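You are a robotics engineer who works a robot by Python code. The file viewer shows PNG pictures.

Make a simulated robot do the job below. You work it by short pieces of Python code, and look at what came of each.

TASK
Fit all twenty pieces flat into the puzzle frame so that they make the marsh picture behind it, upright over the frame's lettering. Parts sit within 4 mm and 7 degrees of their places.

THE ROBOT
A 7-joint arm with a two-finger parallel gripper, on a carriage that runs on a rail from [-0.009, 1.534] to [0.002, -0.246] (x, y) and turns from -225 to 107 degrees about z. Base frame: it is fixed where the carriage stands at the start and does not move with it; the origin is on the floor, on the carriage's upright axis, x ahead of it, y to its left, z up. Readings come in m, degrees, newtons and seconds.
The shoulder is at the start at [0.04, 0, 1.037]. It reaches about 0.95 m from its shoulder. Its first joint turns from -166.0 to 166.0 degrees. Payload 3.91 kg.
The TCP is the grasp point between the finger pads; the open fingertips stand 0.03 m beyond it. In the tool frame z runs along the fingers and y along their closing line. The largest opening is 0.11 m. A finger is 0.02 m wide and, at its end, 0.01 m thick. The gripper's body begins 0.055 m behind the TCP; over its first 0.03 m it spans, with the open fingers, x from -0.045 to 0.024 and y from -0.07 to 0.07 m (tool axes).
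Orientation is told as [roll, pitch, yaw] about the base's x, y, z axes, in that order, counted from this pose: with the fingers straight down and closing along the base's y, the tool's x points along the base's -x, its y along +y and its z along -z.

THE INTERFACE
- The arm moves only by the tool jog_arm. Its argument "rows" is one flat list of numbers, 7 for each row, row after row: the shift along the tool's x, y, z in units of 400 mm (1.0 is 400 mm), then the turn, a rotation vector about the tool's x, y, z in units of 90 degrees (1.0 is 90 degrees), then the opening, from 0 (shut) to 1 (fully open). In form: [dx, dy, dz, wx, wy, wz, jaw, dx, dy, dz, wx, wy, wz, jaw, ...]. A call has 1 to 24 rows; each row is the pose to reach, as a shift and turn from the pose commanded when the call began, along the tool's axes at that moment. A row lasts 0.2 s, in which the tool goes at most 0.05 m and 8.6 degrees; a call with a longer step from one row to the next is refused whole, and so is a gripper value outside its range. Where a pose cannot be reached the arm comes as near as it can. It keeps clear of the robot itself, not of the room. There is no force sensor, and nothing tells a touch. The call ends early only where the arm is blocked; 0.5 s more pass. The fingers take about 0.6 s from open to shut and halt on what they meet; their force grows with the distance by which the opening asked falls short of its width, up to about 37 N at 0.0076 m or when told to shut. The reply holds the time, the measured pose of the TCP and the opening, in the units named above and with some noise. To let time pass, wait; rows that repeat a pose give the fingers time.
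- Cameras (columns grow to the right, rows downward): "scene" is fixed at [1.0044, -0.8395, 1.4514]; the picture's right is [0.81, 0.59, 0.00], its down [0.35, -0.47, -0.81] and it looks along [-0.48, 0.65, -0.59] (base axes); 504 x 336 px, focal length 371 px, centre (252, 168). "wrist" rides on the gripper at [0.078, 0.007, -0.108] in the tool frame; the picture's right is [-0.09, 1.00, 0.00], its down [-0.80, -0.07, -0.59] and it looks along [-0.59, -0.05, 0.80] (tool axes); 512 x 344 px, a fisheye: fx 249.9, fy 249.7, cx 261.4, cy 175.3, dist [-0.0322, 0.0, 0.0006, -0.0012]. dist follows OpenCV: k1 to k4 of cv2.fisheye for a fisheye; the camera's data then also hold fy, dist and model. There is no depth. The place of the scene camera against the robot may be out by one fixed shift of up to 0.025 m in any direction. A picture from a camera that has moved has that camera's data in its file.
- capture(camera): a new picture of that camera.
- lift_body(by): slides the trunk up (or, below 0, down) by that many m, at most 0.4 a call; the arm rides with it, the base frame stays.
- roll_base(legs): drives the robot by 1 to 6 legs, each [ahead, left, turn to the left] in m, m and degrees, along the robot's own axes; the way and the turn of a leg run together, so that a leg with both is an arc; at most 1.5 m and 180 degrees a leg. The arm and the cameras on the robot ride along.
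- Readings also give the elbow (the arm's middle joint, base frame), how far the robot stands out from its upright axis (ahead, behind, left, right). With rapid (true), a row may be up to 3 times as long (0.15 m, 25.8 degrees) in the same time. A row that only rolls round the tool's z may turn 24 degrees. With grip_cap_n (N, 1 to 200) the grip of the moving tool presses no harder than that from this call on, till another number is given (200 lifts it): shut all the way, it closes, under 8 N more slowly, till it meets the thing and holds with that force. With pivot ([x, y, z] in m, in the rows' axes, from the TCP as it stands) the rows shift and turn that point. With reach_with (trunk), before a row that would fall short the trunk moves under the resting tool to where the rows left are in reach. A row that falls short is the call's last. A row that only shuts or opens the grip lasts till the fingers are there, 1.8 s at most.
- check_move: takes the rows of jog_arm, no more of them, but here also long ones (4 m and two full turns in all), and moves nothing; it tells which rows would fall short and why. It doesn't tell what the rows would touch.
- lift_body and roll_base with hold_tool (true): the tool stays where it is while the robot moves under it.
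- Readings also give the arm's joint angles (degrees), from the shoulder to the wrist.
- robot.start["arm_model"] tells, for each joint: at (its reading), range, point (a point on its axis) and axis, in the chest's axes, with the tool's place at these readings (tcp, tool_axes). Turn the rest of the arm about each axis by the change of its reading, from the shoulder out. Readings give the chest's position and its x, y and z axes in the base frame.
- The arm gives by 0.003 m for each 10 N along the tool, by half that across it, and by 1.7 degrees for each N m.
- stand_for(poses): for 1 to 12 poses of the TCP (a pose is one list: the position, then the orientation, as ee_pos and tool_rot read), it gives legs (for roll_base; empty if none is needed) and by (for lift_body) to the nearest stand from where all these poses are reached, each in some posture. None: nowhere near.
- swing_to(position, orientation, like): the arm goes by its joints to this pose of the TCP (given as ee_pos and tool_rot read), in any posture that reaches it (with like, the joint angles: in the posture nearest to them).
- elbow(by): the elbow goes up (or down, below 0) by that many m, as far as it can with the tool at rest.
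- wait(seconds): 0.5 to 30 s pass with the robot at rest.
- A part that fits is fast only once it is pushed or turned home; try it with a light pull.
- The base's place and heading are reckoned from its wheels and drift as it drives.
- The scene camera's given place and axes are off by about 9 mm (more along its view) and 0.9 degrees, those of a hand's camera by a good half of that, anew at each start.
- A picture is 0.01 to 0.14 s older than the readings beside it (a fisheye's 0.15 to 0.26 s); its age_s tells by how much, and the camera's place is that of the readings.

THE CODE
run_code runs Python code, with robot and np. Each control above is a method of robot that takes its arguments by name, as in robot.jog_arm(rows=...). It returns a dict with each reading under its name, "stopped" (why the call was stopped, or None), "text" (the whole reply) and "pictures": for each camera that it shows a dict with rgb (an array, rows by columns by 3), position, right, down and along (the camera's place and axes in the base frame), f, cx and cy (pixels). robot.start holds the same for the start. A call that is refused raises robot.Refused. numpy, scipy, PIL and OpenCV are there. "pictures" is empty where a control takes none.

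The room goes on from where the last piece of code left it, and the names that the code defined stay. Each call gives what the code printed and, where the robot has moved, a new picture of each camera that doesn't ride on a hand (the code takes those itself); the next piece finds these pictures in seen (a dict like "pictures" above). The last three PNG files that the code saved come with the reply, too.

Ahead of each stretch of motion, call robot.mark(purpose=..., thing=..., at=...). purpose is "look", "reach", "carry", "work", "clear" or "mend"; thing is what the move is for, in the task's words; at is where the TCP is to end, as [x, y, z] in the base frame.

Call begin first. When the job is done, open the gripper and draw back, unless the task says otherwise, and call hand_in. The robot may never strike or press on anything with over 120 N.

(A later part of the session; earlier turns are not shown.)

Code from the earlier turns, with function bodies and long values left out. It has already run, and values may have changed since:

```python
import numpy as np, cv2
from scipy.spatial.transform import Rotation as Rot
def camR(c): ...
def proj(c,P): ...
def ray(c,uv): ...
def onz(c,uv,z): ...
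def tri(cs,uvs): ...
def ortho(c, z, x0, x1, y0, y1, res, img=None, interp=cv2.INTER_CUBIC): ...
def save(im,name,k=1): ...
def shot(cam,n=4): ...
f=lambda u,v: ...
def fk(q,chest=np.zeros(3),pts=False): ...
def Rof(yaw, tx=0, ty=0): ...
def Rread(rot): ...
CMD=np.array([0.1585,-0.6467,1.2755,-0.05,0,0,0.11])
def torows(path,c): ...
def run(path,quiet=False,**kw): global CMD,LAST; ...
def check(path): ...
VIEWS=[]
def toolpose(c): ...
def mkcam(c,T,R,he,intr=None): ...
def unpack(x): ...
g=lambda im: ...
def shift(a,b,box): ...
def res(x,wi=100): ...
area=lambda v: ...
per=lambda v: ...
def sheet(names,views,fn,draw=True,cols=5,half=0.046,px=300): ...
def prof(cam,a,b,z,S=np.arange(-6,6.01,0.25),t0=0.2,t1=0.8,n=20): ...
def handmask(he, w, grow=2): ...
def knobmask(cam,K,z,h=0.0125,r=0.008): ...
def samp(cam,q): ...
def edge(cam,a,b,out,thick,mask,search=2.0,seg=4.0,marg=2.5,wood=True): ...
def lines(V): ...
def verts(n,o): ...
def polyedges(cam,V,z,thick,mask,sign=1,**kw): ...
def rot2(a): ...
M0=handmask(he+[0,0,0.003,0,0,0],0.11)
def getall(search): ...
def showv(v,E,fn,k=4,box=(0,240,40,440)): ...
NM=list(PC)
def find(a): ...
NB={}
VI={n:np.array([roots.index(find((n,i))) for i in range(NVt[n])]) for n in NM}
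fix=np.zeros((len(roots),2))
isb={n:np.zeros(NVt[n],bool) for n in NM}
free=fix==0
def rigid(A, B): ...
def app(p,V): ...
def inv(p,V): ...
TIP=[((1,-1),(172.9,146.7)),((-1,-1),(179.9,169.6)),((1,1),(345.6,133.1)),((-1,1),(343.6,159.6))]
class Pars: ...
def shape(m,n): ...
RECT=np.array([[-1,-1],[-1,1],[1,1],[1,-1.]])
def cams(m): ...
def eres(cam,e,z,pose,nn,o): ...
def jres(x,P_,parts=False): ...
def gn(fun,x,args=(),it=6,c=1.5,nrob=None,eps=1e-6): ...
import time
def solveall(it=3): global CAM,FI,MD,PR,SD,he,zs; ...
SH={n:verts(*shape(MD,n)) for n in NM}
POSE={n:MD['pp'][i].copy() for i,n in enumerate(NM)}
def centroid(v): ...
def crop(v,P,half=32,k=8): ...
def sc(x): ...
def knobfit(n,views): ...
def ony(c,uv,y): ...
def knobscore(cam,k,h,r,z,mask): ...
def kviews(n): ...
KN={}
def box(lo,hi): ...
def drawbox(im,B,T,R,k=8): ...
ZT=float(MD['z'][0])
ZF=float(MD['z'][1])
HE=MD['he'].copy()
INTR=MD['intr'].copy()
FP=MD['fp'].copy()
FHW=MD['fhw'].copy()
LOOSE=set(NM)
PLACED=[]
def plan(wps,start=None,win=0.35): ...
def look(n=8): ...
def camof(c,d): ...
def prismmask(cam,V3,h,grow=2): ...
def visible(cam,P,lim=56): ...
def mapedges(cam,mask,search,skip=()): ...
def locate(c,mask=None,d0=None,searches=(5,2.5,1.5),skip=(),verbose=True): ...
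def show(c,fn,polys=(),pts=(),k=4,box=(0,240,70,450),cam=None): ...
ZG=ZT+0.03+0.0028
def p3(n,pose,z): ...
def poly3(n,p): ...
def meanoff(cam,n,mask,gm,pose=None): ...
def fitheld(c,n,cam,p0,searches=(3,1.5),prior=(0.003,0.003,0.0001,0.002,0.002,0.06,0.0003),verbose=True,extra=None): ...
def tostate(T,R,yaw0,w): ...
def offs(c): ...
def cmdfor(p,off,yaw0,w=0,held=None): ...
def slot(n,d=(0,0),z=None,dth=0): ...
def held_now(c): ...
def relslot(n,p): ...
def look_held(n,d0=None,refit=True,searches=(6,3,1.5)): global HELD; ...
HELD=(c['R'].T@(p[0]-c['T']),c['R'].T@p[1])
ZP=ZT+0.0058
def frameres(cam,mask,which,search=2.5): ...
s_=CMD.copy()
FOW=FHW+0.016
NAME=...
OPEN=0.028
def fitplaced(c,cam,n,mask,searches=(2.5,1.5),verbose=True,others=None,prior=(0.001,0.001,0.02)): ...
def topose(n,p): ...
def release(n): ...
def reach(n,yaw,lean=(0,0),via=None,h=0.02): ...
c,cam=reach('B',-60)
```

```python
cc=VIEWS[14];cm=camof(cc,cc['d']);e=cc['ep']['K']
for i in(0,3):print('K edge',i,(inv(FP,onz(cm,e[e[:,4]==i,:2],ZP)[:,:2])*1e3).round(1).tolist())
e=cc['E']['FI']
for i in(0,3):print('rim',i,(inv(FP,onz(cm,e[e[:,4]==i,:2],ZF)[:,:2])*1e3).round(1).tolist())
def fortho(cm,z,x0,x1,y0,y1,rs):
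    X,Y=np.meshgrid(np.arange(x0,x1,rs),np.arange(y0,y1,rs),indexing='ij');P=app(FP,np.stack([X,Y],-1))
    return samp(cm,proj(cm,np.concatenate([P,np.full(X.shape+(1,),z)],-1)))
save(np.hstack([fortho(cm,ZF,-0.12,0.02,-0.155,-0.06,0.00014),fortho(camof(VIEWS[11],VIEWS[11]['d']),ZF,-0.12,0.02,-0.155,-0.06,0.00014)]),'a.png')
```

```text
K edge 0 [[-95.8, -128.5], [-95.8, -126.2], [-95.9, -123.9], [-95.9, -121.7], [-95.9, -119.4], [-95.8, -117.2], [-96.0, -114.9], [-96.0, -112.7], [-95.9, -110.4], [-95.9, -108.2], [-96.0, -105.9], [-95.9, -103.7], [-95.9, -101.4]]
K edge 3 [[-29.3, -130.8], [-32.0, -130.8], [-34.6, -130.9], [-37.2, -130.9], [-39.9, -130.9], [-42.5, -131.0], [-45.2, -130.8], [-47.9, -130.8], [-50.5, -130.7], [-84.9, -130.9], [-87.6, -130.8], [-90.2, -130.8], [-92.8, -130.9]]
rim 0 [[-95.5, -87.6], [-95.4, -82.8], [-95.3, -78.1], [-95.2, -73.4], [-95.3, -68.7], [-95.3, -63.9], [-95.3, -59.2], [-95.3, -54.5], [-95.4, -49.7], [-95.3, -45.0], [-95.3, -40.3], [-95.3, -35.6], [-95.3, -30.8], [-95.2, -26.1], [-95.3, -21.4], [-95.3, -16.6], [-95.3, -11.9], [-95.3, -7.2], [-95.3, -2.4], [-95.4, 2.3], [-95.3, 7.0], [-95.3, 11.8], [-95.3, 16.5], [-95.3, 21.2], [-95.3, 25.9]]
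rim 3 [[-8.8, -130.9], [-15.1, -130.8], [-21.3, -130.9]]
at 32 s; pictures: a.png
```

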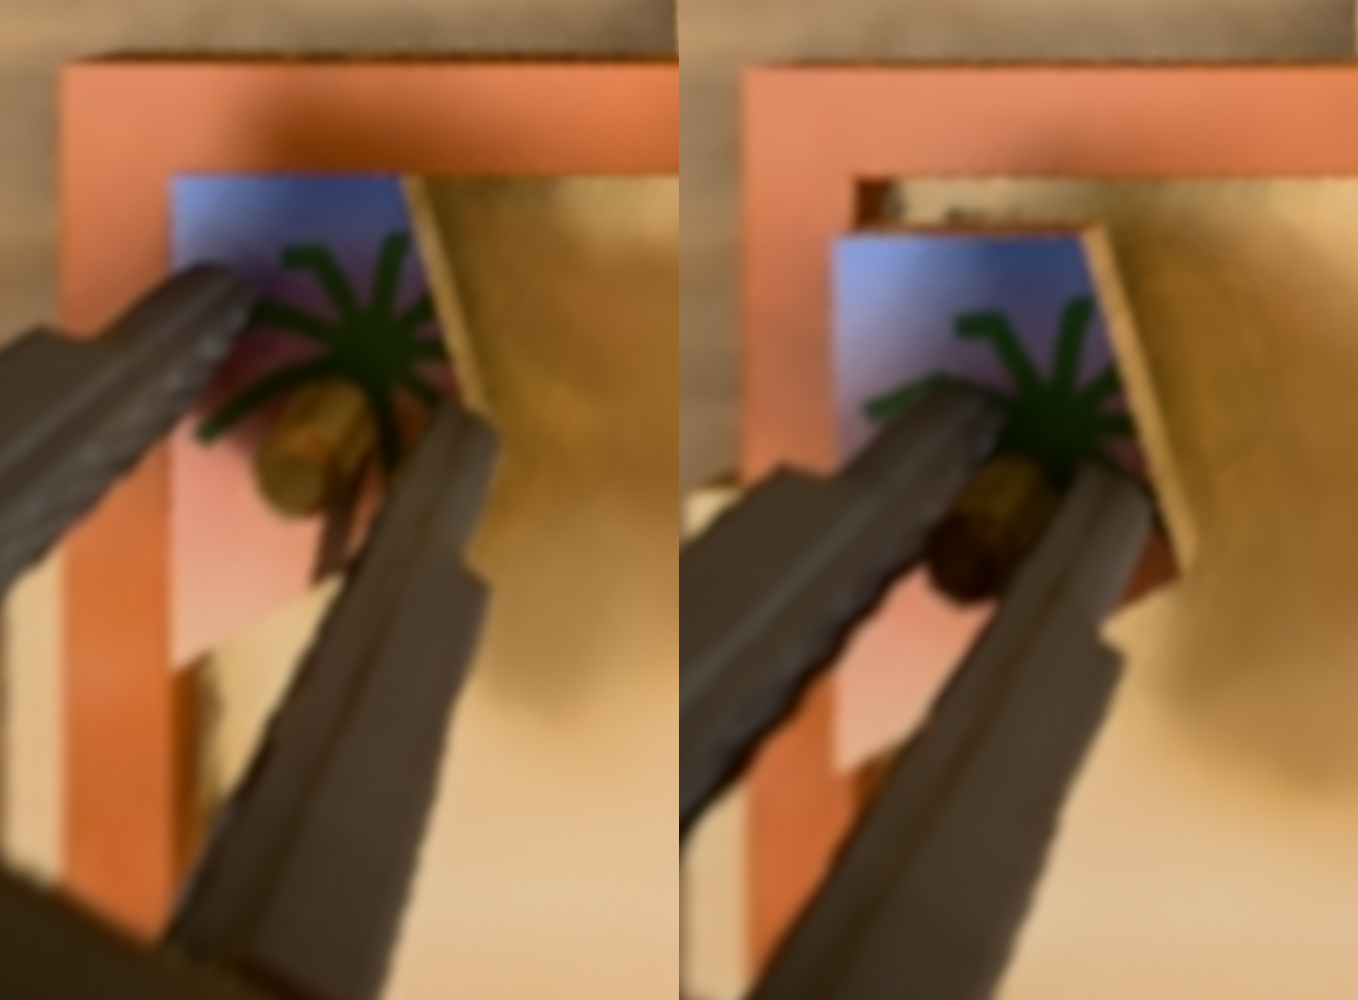

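```python
for v in range(8): VIEWS[v].update(loose=set(NM),placed=[],mask=M0,d=MD['dv'][v].copy(),w=0.1105)
VIEWS[10]['loose'].discard('K')
POSE0={n:MD['pp'][i].copy() for i,n in enumerate(NM)}
def viewedges(c):
    cam=camof(c,c['d']);E={};mask=c['mask']
    for n in c['loose']:
        if not visible(cam,np.r_[app(POSE0[n],KN[n]),ZT],53):continue
        e=polyedges(cam,app(POSE0[n],SH[n]),ZT,0.0083,mask|knobmask(cam,app(POSE0[n],KN[n]),ZT),search=1.5)
        if len(e)>3:E[n]=e
    m2=mask.copy()
    for n in c['placed']: m2|=prismmask(cam,np.c_[app(POSE[n],SH[n]),np.full(len(SH[n]),ZP)],0.008,1)
    for key,hw,sg,mk in(('FI',FHW,-1,m2),('FO',FOW,1,mask)):
        e=polyedges(cam,app(FP,RECT*hw),ZF,0.0073,mk,sign=sg,search=2.5,wood=False,seg=6)
        e=e[visible(cam,onz(cam,e[:,:2],ZF),56)]
        if len(e)>3:
            P=onz(cam,e[:,:2],ZF)[:,:2];nn=lines(RECT*hw)[0][e[:,4].astype(int)]@rot2(FP[2]).T
            wall=sg*np.sum((cam['position'][:2]-P)*nn,1)>-0.002
            e[wall,2]=np.hypot(e[wall,2],0.3);E[key]=np.c_[e,wall]
    return E
def bundle(vs,it=3,freeze=()):
    global HE,INTR,ZT,ZF,FP,FHW,FOW,MD,ZP,BP
    P_=Pars(he=HE,intr=INTR,tip=MD['tip'],z=[ZT,ZF],g=MD['g'],hw=MD['hw'],fhw=FHW,fow=FOW,fp=FP,wb=MD.get('wb',[0.]),lv=MD['lv'],pp=[POSE0[n] for n in NM],dv=[VIEWS[v]['d'] for v in vs])
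    x=P_.vec();IX={k:v.astype(int) for k,v in P_.un(np.arange(len(x))).items()};lvi=-np.ones(fix.shape,int);lvi[free]=IX['lv']
    blocks=[]
    for j,v in enumerate(vs):
        c=VIEWS[v];c['EB']=viewedges(c)
        for n,e in c['EB'].items():
            idx=list(IX['he'])+list(IX['intr'])+list(IX['dv'][j])
            if n in('FI','FO'): idx+=[IX['z'][1]]+list(IX['fp'])+list(IX['fhw' if n=='FI' else 'fow'])+list(IX['wb'])
            else: idx+=[IX['z'][0]]+list(IX['pp'][NM.index(n)])+list(IX['hw'])+list(IX['g'])+[i for i in lvi[VI[n]].ravel() if i>=0]
            blocks.append((j,c,n,e,np.array(idx)))
    def bres(x,j,c,n,e,sc=None):
        m=P_.un(x);d=m['dv'][j];cam=mkcam(None,c['T0']+d[:3],Rot.from_rotvec(d[3:]).as_matrix()@c['R0'],m['he'],m['intr'])
        if n in('FI','FO'): z,pose=m['z'][1],m['fp'];nn,o=lines(RECT*m['fhw' if n=='FI' else 'fow'])
        else: z,pose=m['z'][0],m['pp'][NM.index(n)];nn,o=shape(m,n)
        r=eres(cam,e,z,pose,nn,o)
        if n in('FI','FO'): r=r+e[:,5]*m['wb'][0]*(1 if n=='FI' else -1)
        return r/(e[:,2]*1.3)
    def pri(x):
        m=P_.un(x);tc=mkcam(None,np.zeros(3),np.eye(3),m['he'],m['intr'])
        return np.concatenate([((proj(tc,np.array([[a*m['tip'][0],b*0.05525,0.03] for (a,b),_ in TIP]))-np.array([u for _,u in TIP]))/0.6).ravel(),m['he'][:3]/0.005,m['he'][3:]/0.01,(m['dv'][:,:3]/0.002).ravel(),(m['dv'][:,3:]/0.003).ravel(),m['intr']/np.array([0.003,1,1,0.003]),(m['tip']-0.01)/0.001,m['wb']/0.5])
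    I=np.eye(len(x))*1e-6
    for _ in range(it):
        Js=[]
        for j,c,n,e,idx in blocks:
            r=bres(x,j,c,n,e);Js.append((idx,r,np.stack([(bres(x+I[i],j,c,n,e)-r)/1e-6 for i in idx],1)))
        rp=pri(x);Jp=np.stack([(pri(x+I[i])-rp)/1e-6 for i in range(len(x))],1);dx=np.zeros(len(x))
        for _ in range(8):
            N=Jp.T@Jp+1e-6*np.eye(len(x));b=Jp.T@rp
            for k_ in freeze: N[IX[k_].ravel(),IX[k_].ravel()]+=1e14
            for idx,r,J in Js:
                w=1/(1+(r+J@dx[idx])**2/4.5);N[np.ix_(idx,idx)]+=J.T@(J*w[:,None]);b[idx]+=J.T@(w*r)
            dx=-np.linalg.solve(N,b)
        x=x+dx
    m=P_.un(x);sd=P_.un(np.sqrt(np.diag(np.linalg.inv(N))))
    for k in('he','intr','z','g','hw','fhw','fow','fp','wb'):print(k,m[k].round(5),sd[k].round(5))
    print('med',np.median(np.abs(np.concatenate([bres(x,*b[:4]) for b in blocks]))))
    rel={n:np.r_[inv(FP,POSE[n][:2]),POSE[n][2]-FP[2]] for n in PLACED}
    MD=m;HE,INTR,FP,FHW,FOW=m['he'],m['intr'],m['fp'],m['fhw'],m['fow'];ZP+=m['z'][0]-ZT;ZT,ZF=map(float,m['z'])
    for i,n in enumerate(NM):
        SH[n]=verts(*shape(m,n));POSE0[n]=m['pp'][i].copy()
        if n in LOOSE:POSE[n]=POSE0[n].copy()
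    for n in PLACED:POSE[n]=np.r_[app(FP,rel[n][:2]),rel[n][2]+FP[2]]
    for j,v in enumerate(vs):
        c=VIEWS[v];c['d']=m['dv'][j].copy();c['T']=c['T0']+c['d'][:3];c['R']=Rot.from_rotvec(c['d'][3:]).as_matrix()@c['R0']
    BP=(P_,x,blocks,bres)
t0=time.time();BV=[0,1,2,3,4,5,6,7,8,9,11,15];bundle(BV,2);print(time.time()-t0)
for v in BV: print(v,VIEWS[v]['cmd'][:4].round(2),(VIEWS[v]['d'][:3]*1e3).round(1),np.degrees(VIEWS[v]['d'][3:]).round(2))
for v in (1,2,3,4,5,7,8,9,11):
    cc=VIEWS[v];cm=camof(cc,cc['d']);print(v,'in',frameres(cm,cc['mask'],'in'),'out',frameres(cm,cc['mask'],'out'))
```

```text
he [ 0.00388  0.00248  0.00267  0.00387 -0.00275  0.00043] [0.00038 0.00032 0.00053 0.00135 0.00123 0.00235]
intr [ 0.00498  0.0906  -0.12262 -0.0025 ] [0.00125 0.30753 0.2723  0.00067]
z [0.85638 0.86226] [0.00094 0.00094]
g [0.00014] [0.00013]
hw [0.09493 0.13009] [0.00057 0.00075]
fhw [0.09549 0.13036] [0.0003  0.00037]
fow [0.11074 0.14577] [0.00034 0.00041]
fp [ 0.68153 -0.22002  0.00822] [0.00077 0.00068 0.00227]
wb [0.5012] [0.09845]
med 0.3009223118374013
15.307264566421509
0 [ 0.53 -0.56  1.   90.  ] [-0.7  0.7 -0.3] [0.25 0.02 0.04]
1 [ 0.55 -0.44  0.98 90.  ] [-0.6 -2.7  1.4] [0.12 0.13 0.07]
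2 [ 0.52 -0.34  0.98 90.  ] [ 2.4 -2.1 -0.6] [-0.04  0.17 -0.02]
3 [ 0.51 -0.24  0.98 90.  ] [ 0.2 -1.6  0.1] [-0.1  -0.   -0.07]
4 [ 0.51 -0.13  0.98 90.  ] [-0.4 -0.7 -1.1] [-0.01  0.12  0.02]
5 [ 5.3e-01 -2.0e-02  9.8e-01  9.0e+01] [-1.7 -2.2 -0.9] [-0.04  0.14 -0.06]
6 [ 0.53  0.09  0.98 90.  ] [ 0.6 -2.6 -0.4] [-0.05  0.16  0.03]
7 [0.68 0.03 0.98 0.  ] [-0.6  2.4 -1.5] [-0.03  0.25 -0.05]
8 [ 0.51 -0.16  0.91  0.  ] [0.3 1.5 2. ] [-0.05 -0.16 -0.07]
9 [ 0.51 -0.17  0.89  0.  ] [-0.3  1.7  0.3] [-0.08 -0.14  0.02]
11 [  0.62  -0.33   0.91 -29.31] [0.5 3.3 0.2] [-0.16  0.29 -0.07]
15 [  0.55  -0.56   0.91 -60.  ] [0.2 2.5 1. ] [-0.06  0.17  0.02]
1 in {'t': (4, 0.18, 0.24), 'l': (12, 0.22, 0.8)} out {'t': (6, 0.43, 0.17), 'b': (4, 3.4, -1.19), 'l': (18, 0.61, 0.73)}
2 in {'t': (22, 0.1, 0.34), 'b': (17, -2.07, -1.2), 'l': (26, 0.07, 0.31)} out {'t': (24, 0.39, 0.27), 'b': (11, 3.21, -1.29), 'l': (29, 0.15, 0.23)}
3 in {'t': (44, 0.04, 0.39), 'r': (7, -1.27, -1.03), 'b': (33, -1.4, -1.26), 'l': (24, -1.54, -0.15)} out {'t': (46, 0.4, 0.32), 'b': (15, 3.78, -1.35), 'l': (15, 0.08, -0.23)}
4 in {'t': (28, -0.01, 0.39), 'r': (19, -0.48, -0.56), 'b': (20, -1.97, -1.27)} out {'t': (29, 0.35, 0.32), 'r': (20, 0.15, -0.64), 'b': (13, 3.56, -1.37)}
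5 in {'t': (5, 0.02, 0.29), 'r': (29, -0.64, -0.06), 'b': (7, -2.1, -1.15)} out {'t': (7, 0.44, 0.22), 'r': (31, 0.17, -0.13), 'b': (7, 3.4, -1.25)}
7 in {'t': (17, -0.17, -0.1), 'r': (24, -0.07, 0.6), 'b': (10, -0.83, -0.78)} out {'t': (16, 0.02, -0.17), 'r': (27, 0.3, 0.53)}
8 in {'t': (29, 0.12, 0.99)} out {'t': (38, 0.54, 0.89)}
9 in {} out {'t': (16, 0.48, 1.06)}
11 in {'t': (34, -0.07, 0.17), 'b': (7, -2.13, -1.44)} out {'t': (29, 0.31, 0.07), 'l': (11, 0.22, -0.62)}
at 32 s; pictures: none, as the robot has not moved
```

```python
ZP=ZT+0.006
def mapedges(cam,mask,search,skip=()):
    E={}
    for n in LOOSE:
        if n in skip or not visible(cam,np.r_[app(POSE[n],KN[n]),ZT],55):continue
        e=polyedges(cam,app(POSE[n],SH[n]),ZT,0.0083,mask|knobmask(cam,app(POSE[n],KN[n]),ZT),search=search)
        if len(e)>3:E[n]=e
    m2=mask.copy()
    for n in PLACED: m2|=prismmask(cam,np.c_[app(POSE[n],SH[n]),np.full(len(SH[n]),ZP)],0.008,1)
    for key,hw,sg,mk in(('FI',FHW,-1,m2),('FO',FOW,1,mask)):
        e=polyedges(cam,app(FP,RECT*hw),ZF,0.008,mk,sign=sg,search=search,wood=False,seg=6)
        e=e[visible(cam,onz(cam,e[:,:2],ZF),55)]
        if len(e)>3:
            P=onz(cam,e[:,:2],ZF)[:,:2];nn=lines(RECT*hw)[0][e[:,4].astype(int)]@rot2(FP[2]).T
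            wall=sg*np.sum((cam['position'][:2]-P)*nn,1)>-0.002
            e[wall,2]=np.hypot(e[wall,2],0.3);E[key]=np.c_[e,wall]
    return E
def objres(cam,n,e):
    if n in('FI','FO'): r=eres(cam,e,ZF,FP,*lines(RECT*(FHW if n=='FI' else FOW)))+e[:,5]*MD['wb'][0]*(1 if n=='FI' else -1)
    else: r=eres(cam,e,ZT,POSE[n],*lines(SH[n]))
    return r
def locate(c,mask=None,d0=None,searches=(5,2.5,1.5),skip=(),verbose=True):
    mask=handmask(HE,c['w']) if mask is None else mask;d=np.zeros(6) if d0 is None else d0.copy()
    for search in searches:
        E=mapedges(camof(c,d),mask,search,skip);nr=sum(len(e) for e in E.values())
        def rr(d):
            cam=camof(c,d);return np.concatenate([objres(cam,n,e)/(e[:,2]*1.3) for n,e in E.items()]+[d[:3]/0.002,(d[3:]-np.radians([-0.05,0.12,0]))/0.002])
        d,cov=gn(rr,d,it=3,nrob=nr)
    c['d']=d;c['E']=E;c['T']=c['T0']+d[:3];c['R']=Rot.from_rotvec(d[3:]).as_matrix()@c['R0'];c['mask']=mask;cam=camof(c,d)
    if verbose: print('view',c['id'],{k:(len(v),round(float(np.median(np.abs(objres(cam,k,v)))),2)) for k,v in E.items()},'d',(d[:3]*1e3).round(1),np.degrees(d[3:]).round(2),'sd',(np.sqrt(np.diag(cov))[:3]*1e3).round(2),'true-cmd',((c['T']-c['cmd'][:3])*1e3).round(2))
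    return cam
def grasp(n,clear=0.0026):
    global HELD
    c=VIEWS[-1];cam=camof(c,c['d']);p=fitheld(c,n,cam,p3(n,POSE[n],ZT),searches=(2.5,1.5))
    R=Rof(*CMD[3:6]);T=p[0]+[0,0,clear]-R@[0,0,0.03]-offs(c)[0]
    a_=CMD.copy();a_[:3]=T;b_=a_.copy();b_[2]+=0.009
    run(plan([(b_,0.06),(a_,0.04)],win=0.15),quiet=True)
    robot.mark(purpose='carry',thing=NAME[n],at=[*app(FP,KN[n]).tolist(),ZG+0.006])
    a_[6]=0;r=run([a_],grip_cap_n=15)
    LOOSE.discard(n);d0=c['d'];c=look();cam=locate(c,d0=d0,searches=(4,2,1.5))
    R_=c['R'];t=p[0].copy();yax=R_[:,1];t+=yax*((c['T']+R_@[0,0,0.03]-t)@yax)
    p=fitheld(c,n,cam,(t,p[1]),searches=(3,2,1.5));HELD=(c['R'].T@(p[0]-c['T']),c['R'].T@p[1]);c['p']=p;print(' held at',(HELD[0]*1e3).round(2))
    assert 0.009<r['grip_width']<0.014
    return c,cam
def carry(n,d,yaw,via=None,zt=0.04,h=0.013,first=None):
    c=VIEWS[-1];g_=cmdfor(slot(n,d,ZF+h),offs(c),yaw);print(' goal',g_.round(4))
    up=CMD.copy();up[2]+=zt+0.004;ov=g_.copy();ov[2]+=zt-0.006-h+0.006
    path=plan([*(first or []),(up,0.12),*(via or []),(ov,0.22),(g_,0.08)] if first is None else [*first,*(via or []),(ov,0.22),(g_,0.08)],win=0.25)
    r=robot.check_move(rows=torows(path[np.unique(np.linspace(0,len(path)-1,min(24,len(path))).round().astype(int))],CMD))
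    if 'every row' not in r['text']: print(r['text']);raise RuntimeError('reach')
    run(path)
    return look_held(n,d0=None,searches=(8,4,2,1.5))
c,cam=grasp('B');show(c,'g.png',pts=[c['eh']],k=4,box=(70,230,150,370))
c,cam=carry('B',(-0.003,0.003),53);show(c,'a.png',pts=[*c['E'].values(),c['eh']])
```

```text
piece B [10 14 19  1  3] dx mm [0.05 0.04 0.  ] [-0.    0.01 -0.15] inset 0.03 sd [0.13 0.09 0.1 ] 0.19 med 0.15
t 34.2 cmd [0.5437, -0.5563, 0.889, -60.0, 0.0, 0.0, 0.0] err mm [ 0.6 -1.2 -0.5] deg [ 0.14 -0.04  0.2 ] grip 0.0109 q [38.2, 53.4, 8.8, 84.7, -10.2, 42.7, 34.4] elbow [0.3012, -0.4341, 1.3346] chest z 1.1361
view 16 {'F': (49, 0.1), 'A': (60, 0.1), 'E': (5, 0.37)} d [0.7 2.2 0.1] [-0.07  0.19  0.04] sd [0.06 0.06 0.1 ] true-cmd [ 2.07  0.43 -0.15]
 piece B [ 9 18 21  3  1] dx mm [ 0.04 -0.05 -0.  ] [-0.01  0.    0.48] inset 0.12 sd [0.09 0.11 0.1 ] 0.19 med 0.24
 held at [-8.500e-01  1.000e-02  3.243e+01]
 goal [ 0.745  -0.3174  0.9078 52.8903 -0.2223 -0.1238  0.    ]
t 38.6 cmd [0.745, -0.3174, 0.9078, 52.8903, -0.2223, -0.1238, 0.0] err mm [ 0.7 -2.8  1.1] deg [ 0.2  -0.24  0.21] grip 0.0109 q [18.9, 72.5, 33.1, 47.4, -34.3, 67.2, -46.2] elbow [0.4001, -0.339, 1.2232] chest z 1.138
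view 17 {'J': (16, 0.48), 'FI': (36, 0.25), 'FO': (53, 0.14)} d [-1.   3.5 -2.5] [ 0.11  0.45 -0.07] sd [0.22 0.09 0.19] true-cmd [-0.37  1.08 -2.74]
 by grip : [-5.53  3.84 10.3   0.28  0.17 -0.11]
 piece B [ 9 16 21  7  2] dx mm [ 0.11  0.14 -0.05] [-0.11 -0.36 -0.22] inset 0.14 sd [0.1  0.11 0.19] 0.19 med 0.48
 by sight: [-5.43  3.97 10.25  0.17 -0.19 -0.33]
at 39 s; pictures: scene, g.png, a.png
```

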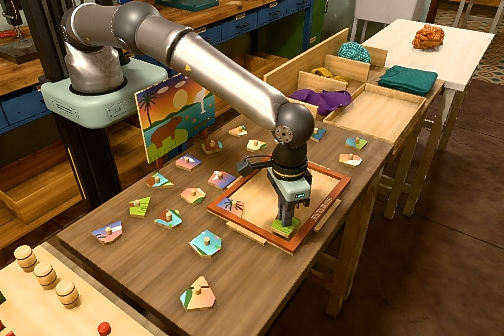

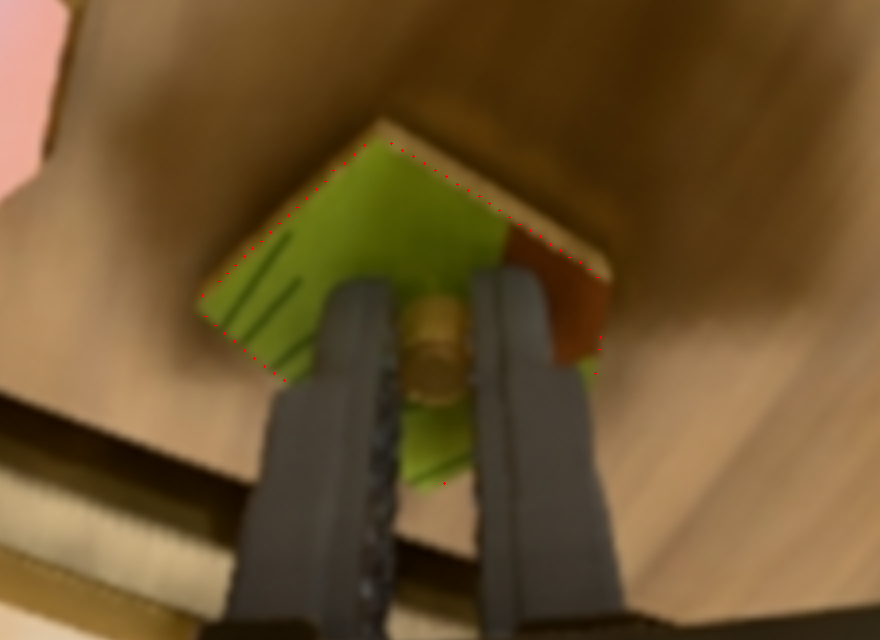

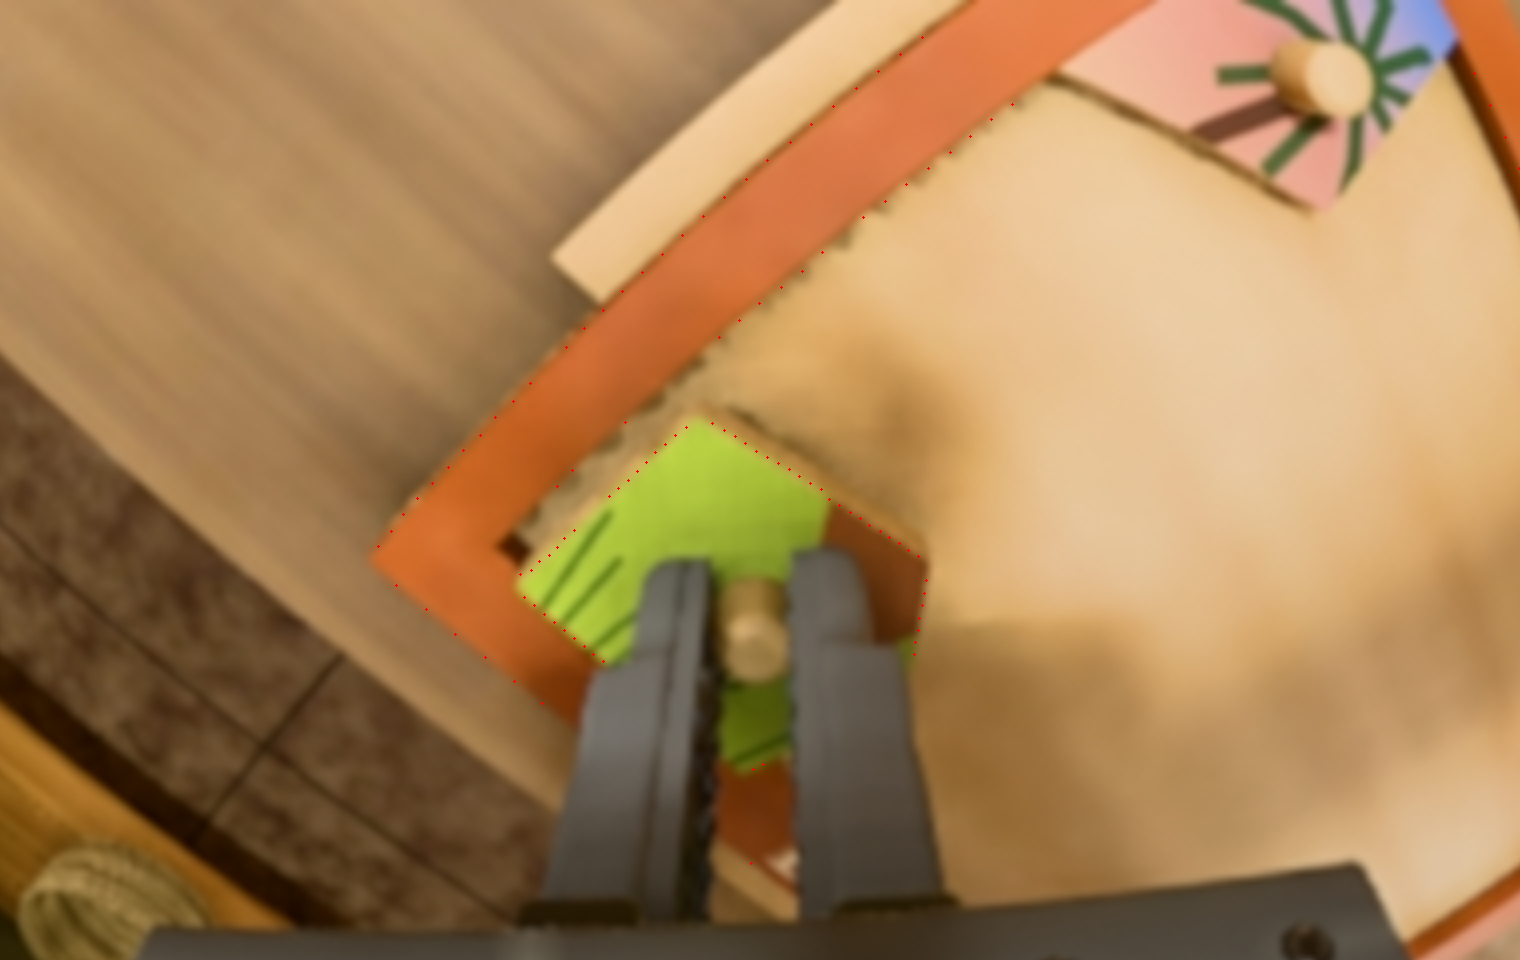

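```python
fitplaced(c,cam,'K',c['mask'])
BV+=[17];bundle(BV,2)
for v in (8,9,11,15,17): print(v,VIEWS[v]['cmd'][:4].round(2),(VIEWS[v]['d'][:3]*1e3).round(1),np.degrees(VIEWS[v]['d'][3:]).round(2))
cam=locate(c,c['mask'],d0=c['d'],searches=(1.5,));fitplaced(c,cam,'K',c['mask']);print(relslot('B',held_now(c)))
print('in',frameres(cam,c['mask'],'in'),'out',frameres(cam,c['mask'],'out'))
cc=VIEWS[14];cm=locate(cc,cc['mask'],d0=cc['d'],searches=(2,1.5),skip='B');fitplaced(cc,cm,'K',cc['mask'])
```

```text
placed K [ 1 14 17  4] off [-0.69 -0.89  0.23] was [-1.21 -1.22  0.16] sd [0.35 0.16 0.16] med 0.68
he [ 0.00388  0.00249  0.0027   0.0034  -0.00189  0.00113] [0.00038 0.00032 0.00053 0.00133 0.00119 0.0023 ]
intr [ 0.00506  0.08095 -0.38142 -0.00286] [0.00122 0.30244 0.26236 0.00066]
z [0.8564  0.86239] [0.00091 0.0009 ]
g [0.00014] [0.00013]
hw [0.09501 0.13019] [0.00057 0.00075]
fhw [0.09573 0.13043] [0.00029 0.00036]
fow [0.11095 0.14584] [0.00033 0.00039]
fp [ 0.68188 -0.22029  0.00746] [0.00073 0.00065 0.00221]
wb [0.5108] [0.09022]
med 0.3082481406022228
8 [ 0.51 -0.16  0.91  0.  ] [0.3 1.4 2.2] [-0.07 -0.18 -0.07]
9 [ 0.51 -0.17  0.89  0.  ] [-0.3  1.5  0.4] [-0.09 -0.16  0.02]
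11 [  0.62  -0.33   0.91 -29.31] [0.5 2.9 0.3] [-0.16  0.28 -0.07]
15 [  0.55  -0.56   0.91 -60.  ] [0.1 2.2 1.1] [-0.12  0.17  0.03]
17 [ 0.75 -0.32  0.91 52.89] [-0.7  3.1 -2.2] [ 0.14  0.42 -0.04]
view 17 {'J': (16, 0.46), 'FI': (39, 0.2), 'FO': (53, 0.12)} d [-0.8  3.1 -2.1] [ 0.07  0.38 -0.03] sd [0.21 0.09 0.19] true-cmd [-0.18  0.71 -2.34]
  placed K [ 1 14 17  4] off [-0.75 -0.85  0.18] was [-1.21 -1.22  0.16] sd [0.35 0.16 0.16] med 0.63
[-5.58  3.76 10.68  0.25  0.09 -0.02]
in {'t': (30, -0.61, -0.68), 'l': (23, -0.11, 0.18)} out {'t': (25, 0.17, -0.78), 'b': (8, 0.19, -0.71), 'l': (35, 0.32, 0.07)}
view 14 {'H': (50, 0.08), 'F': (14, 0.07), 'J': (18, 0.37), 'E': (31, 0.13), 'FI': (28, 0.18), 'FO': (34, 0.55)} d [ 0.   1.7 -0. ] [ 0.09  0.3  -0.1 ] sd [0.05 0.05 0.13] true-cmd [0.71 0.31 0.6 ]
  placed K [13 12  2 13] off [-1.67 -1.2  -0.01] was [-1.21 -1.22  0.16] sd [0.25 0.13 0.11] med 0.42
at 39 s; pictures: none, as the robot has not moved
```

```python
def lower(n,d0,d1,yaw=None,dz=0.0003,dth=0,use='q'):
    global HELD
    c=VIEWS[-1]
    if 'q' in c and use=='q':
        q=c['q'];p=c['p'];rv=Rot.from_matrix(q[1]@p[1].T).as_rotvec();Rq=Rot.from_rotvec([0,0,rv[2]*0.6]).as_matrix()@p[1];t=p[0]+0.6*(q[0]-p[0])
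        HELD=(c['R'].T@(t-c['T']),c['R'].T@Rq)
    o=offs(c);yaw=CMD[3];d0=np.array(d0)*1e-3;d1=np.array(d1)*1e-3
    top=cmdfor(slot(n,d0,ZP+0.0095,dth),o,yaw);a_=cmdfor(slot(n,d0,ZP+dz+0.0003,dth),o,yaw);b_=cmdfor(slot(n,d1,ZP+dz,dth),o,yaw)
    run(plan([(top,0.03),(a_,0.03),(a_,1),(b_,0.015)],win=0.12))
    return look_held(n,d0=c['d'],searches=(4,2,1.5))
c,cam=lower('B',(-2.5,2.2),(0.4,-0.8));show(c,'a.png',pts=[*c['E'].values(),c['eh']],k=7,box=(60,230,130,340))
```

```text
t 39.9 cmd [0.7511, -0.3223, 0.8979, 53.0884, -0.5027, -0.2942, 0.0] err mm [-1.  -0.5 -0.4] deg [-0.06  0.21 -0.09] grip 0.0109 q [17.9, 74.5, 32.5, 44.3, -34.6, 67.9, -46.9] elbow [0.4062, -0.3326, 1.2101] chest z 1.138
view 18 {'FI': (32, 0.09), 'FO': (37, 0.13)} d [-1.   1.8 -3.4] [-0.04  0.09  0.04] sd [0.25 0.1  0.2 ] true-cmd [-1.71  1.65 -3.71]
 by grip : [-1.17 -0.09 -1.08 -0.43  0.08 -0.16]
 piece B [ 9 19 19  7  2] dx mm [ 0.2  -0.3  -0.02] [ 0.   -0.23  0.69] inset 0.08 sd [0.1  0.1  0.19] 0.16 med 0.46
 by sight: [-0.97 -0.39 -1.1  -0.42 -0.15  0.52]
at 40 s; pictures: scene, a.png
```

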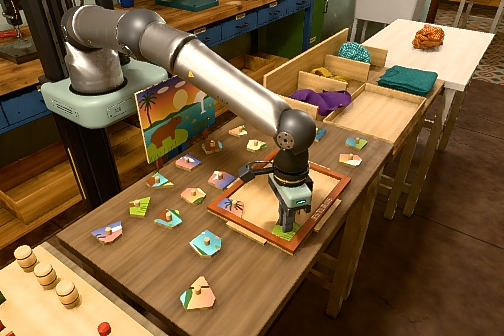

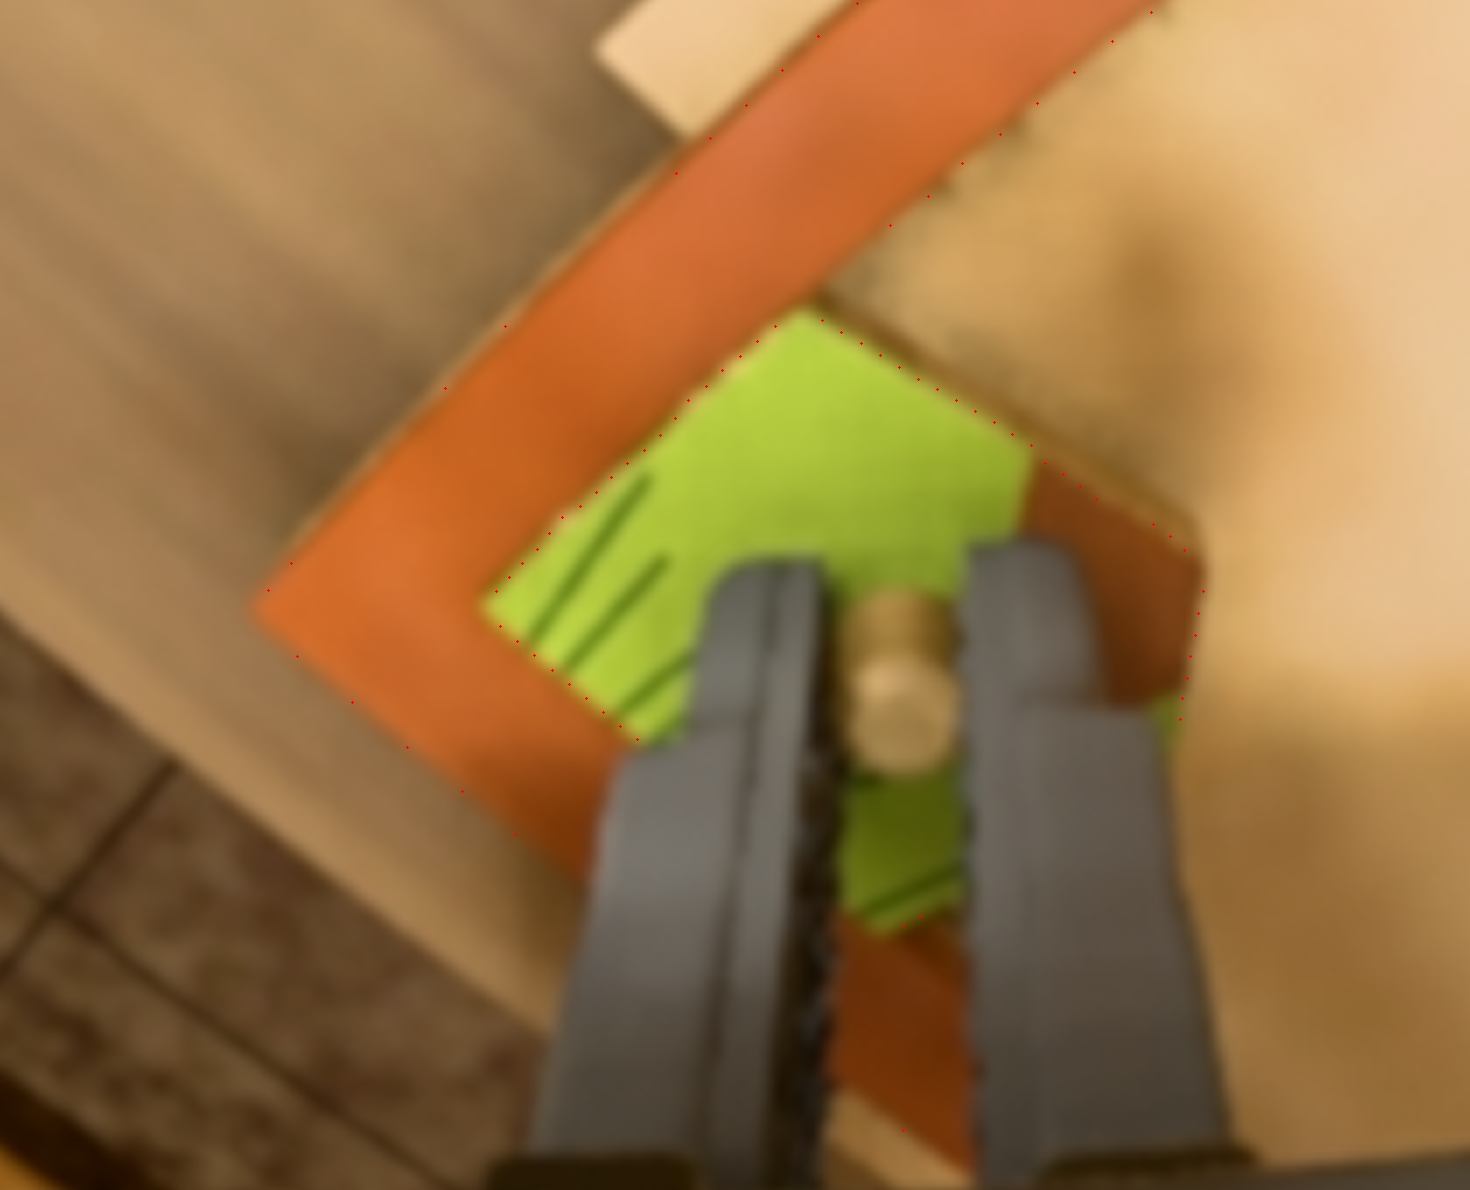

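```python
save(np.hstack([fortho(cam,ZF,-0.02,0.125,-0.155,-0.06,0.000145),fortho(camof(VIEWS[17],VIEWS[17]['d']),ZF,-0.02,0.125,-0.155,-0.06,0.000145)]),'a.png')
for z in(ZF,):
    e=c['eh']
    for i in(0,1):print('B edge',i,(inv(FP,onz(cam,e[e[:,4]==i,:2],z)[:,:2])*1e3).round(1).tolist())
    for k_ in('FI','FO'):
        e=c['E'][k_]
        for i in range(4):print(k_,'trbl'[i],(inv(FP,onz(cam,e[e[:,4]==i,:2],z)[:,:2])*1e3).round(1).tolist()[::2])
show(c,'b.png',pts=c['E'].values(),k=3,box=(0,260,0,512))
```

```text
B edge 0 [[93.3, -110.1], [93.4, -112.2], [93.4, -114.4], [93.5, -116.6], [93.5, -118.7], [93.5, -120.9], [93.6, -123.1], [93.6, -125.3], [93.5, -127.5]]
B edge 1 [[91.0, -130.1], [89.0, -130.2], [86.9, -130.3], [84.8, -130.3], [82.8, -130.6], [80.7, -130.9], [78.7, -130.4], [76.7, -130.5], [74.6, -130.5], [72.6, -130.4], [70.5, -130.2], [68.5, -130.2], [66.4, -130.4], [64.4, -130.8], [62.3, -130.7], [60.3, -130.8], [58.2, -130.7], [56.2, -130.7], [54.2, -130.6]]
FI t [[-95.3, -92.5], [-95.2, -79.8], [-95.3, -67.0], [-95.2, -54.3], [-95.1, -41.5], [-95.1, -28.8], [-94.9, -16.1], [-94.8, -3.4]]
FI r []
FI b []
FI l [[41.1, -130.6], [33.3, -130.6], [25.4, -130.6], [17.6, -130.6], [9.7, -130.5], [1.9, -130.2], [-5.9, -130.5], [-13.8, -130.4]]
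FO t [[-111.9, -74.5], [-111.0, -55.1], [-111.0, -42.1], [-111.1, -29.0], [-110.9, -16.1]]
FO r []
FO b [[110.9, -53.8], [111.1, -118.0], [111.0, -132.3]]
FO l [[107.2, -146.0], [78.8, -146.6], [50.5, -145.8], [42.4, -146.0], [34.3, -146.1], [26.2, -146.1], [18.1, -146.0], [10.0, -146.0], [1.9, -146.0], [-6.2, -146.0], [-14.3, -146.1]]
at 40 s; pictures: a.png, b.png
```

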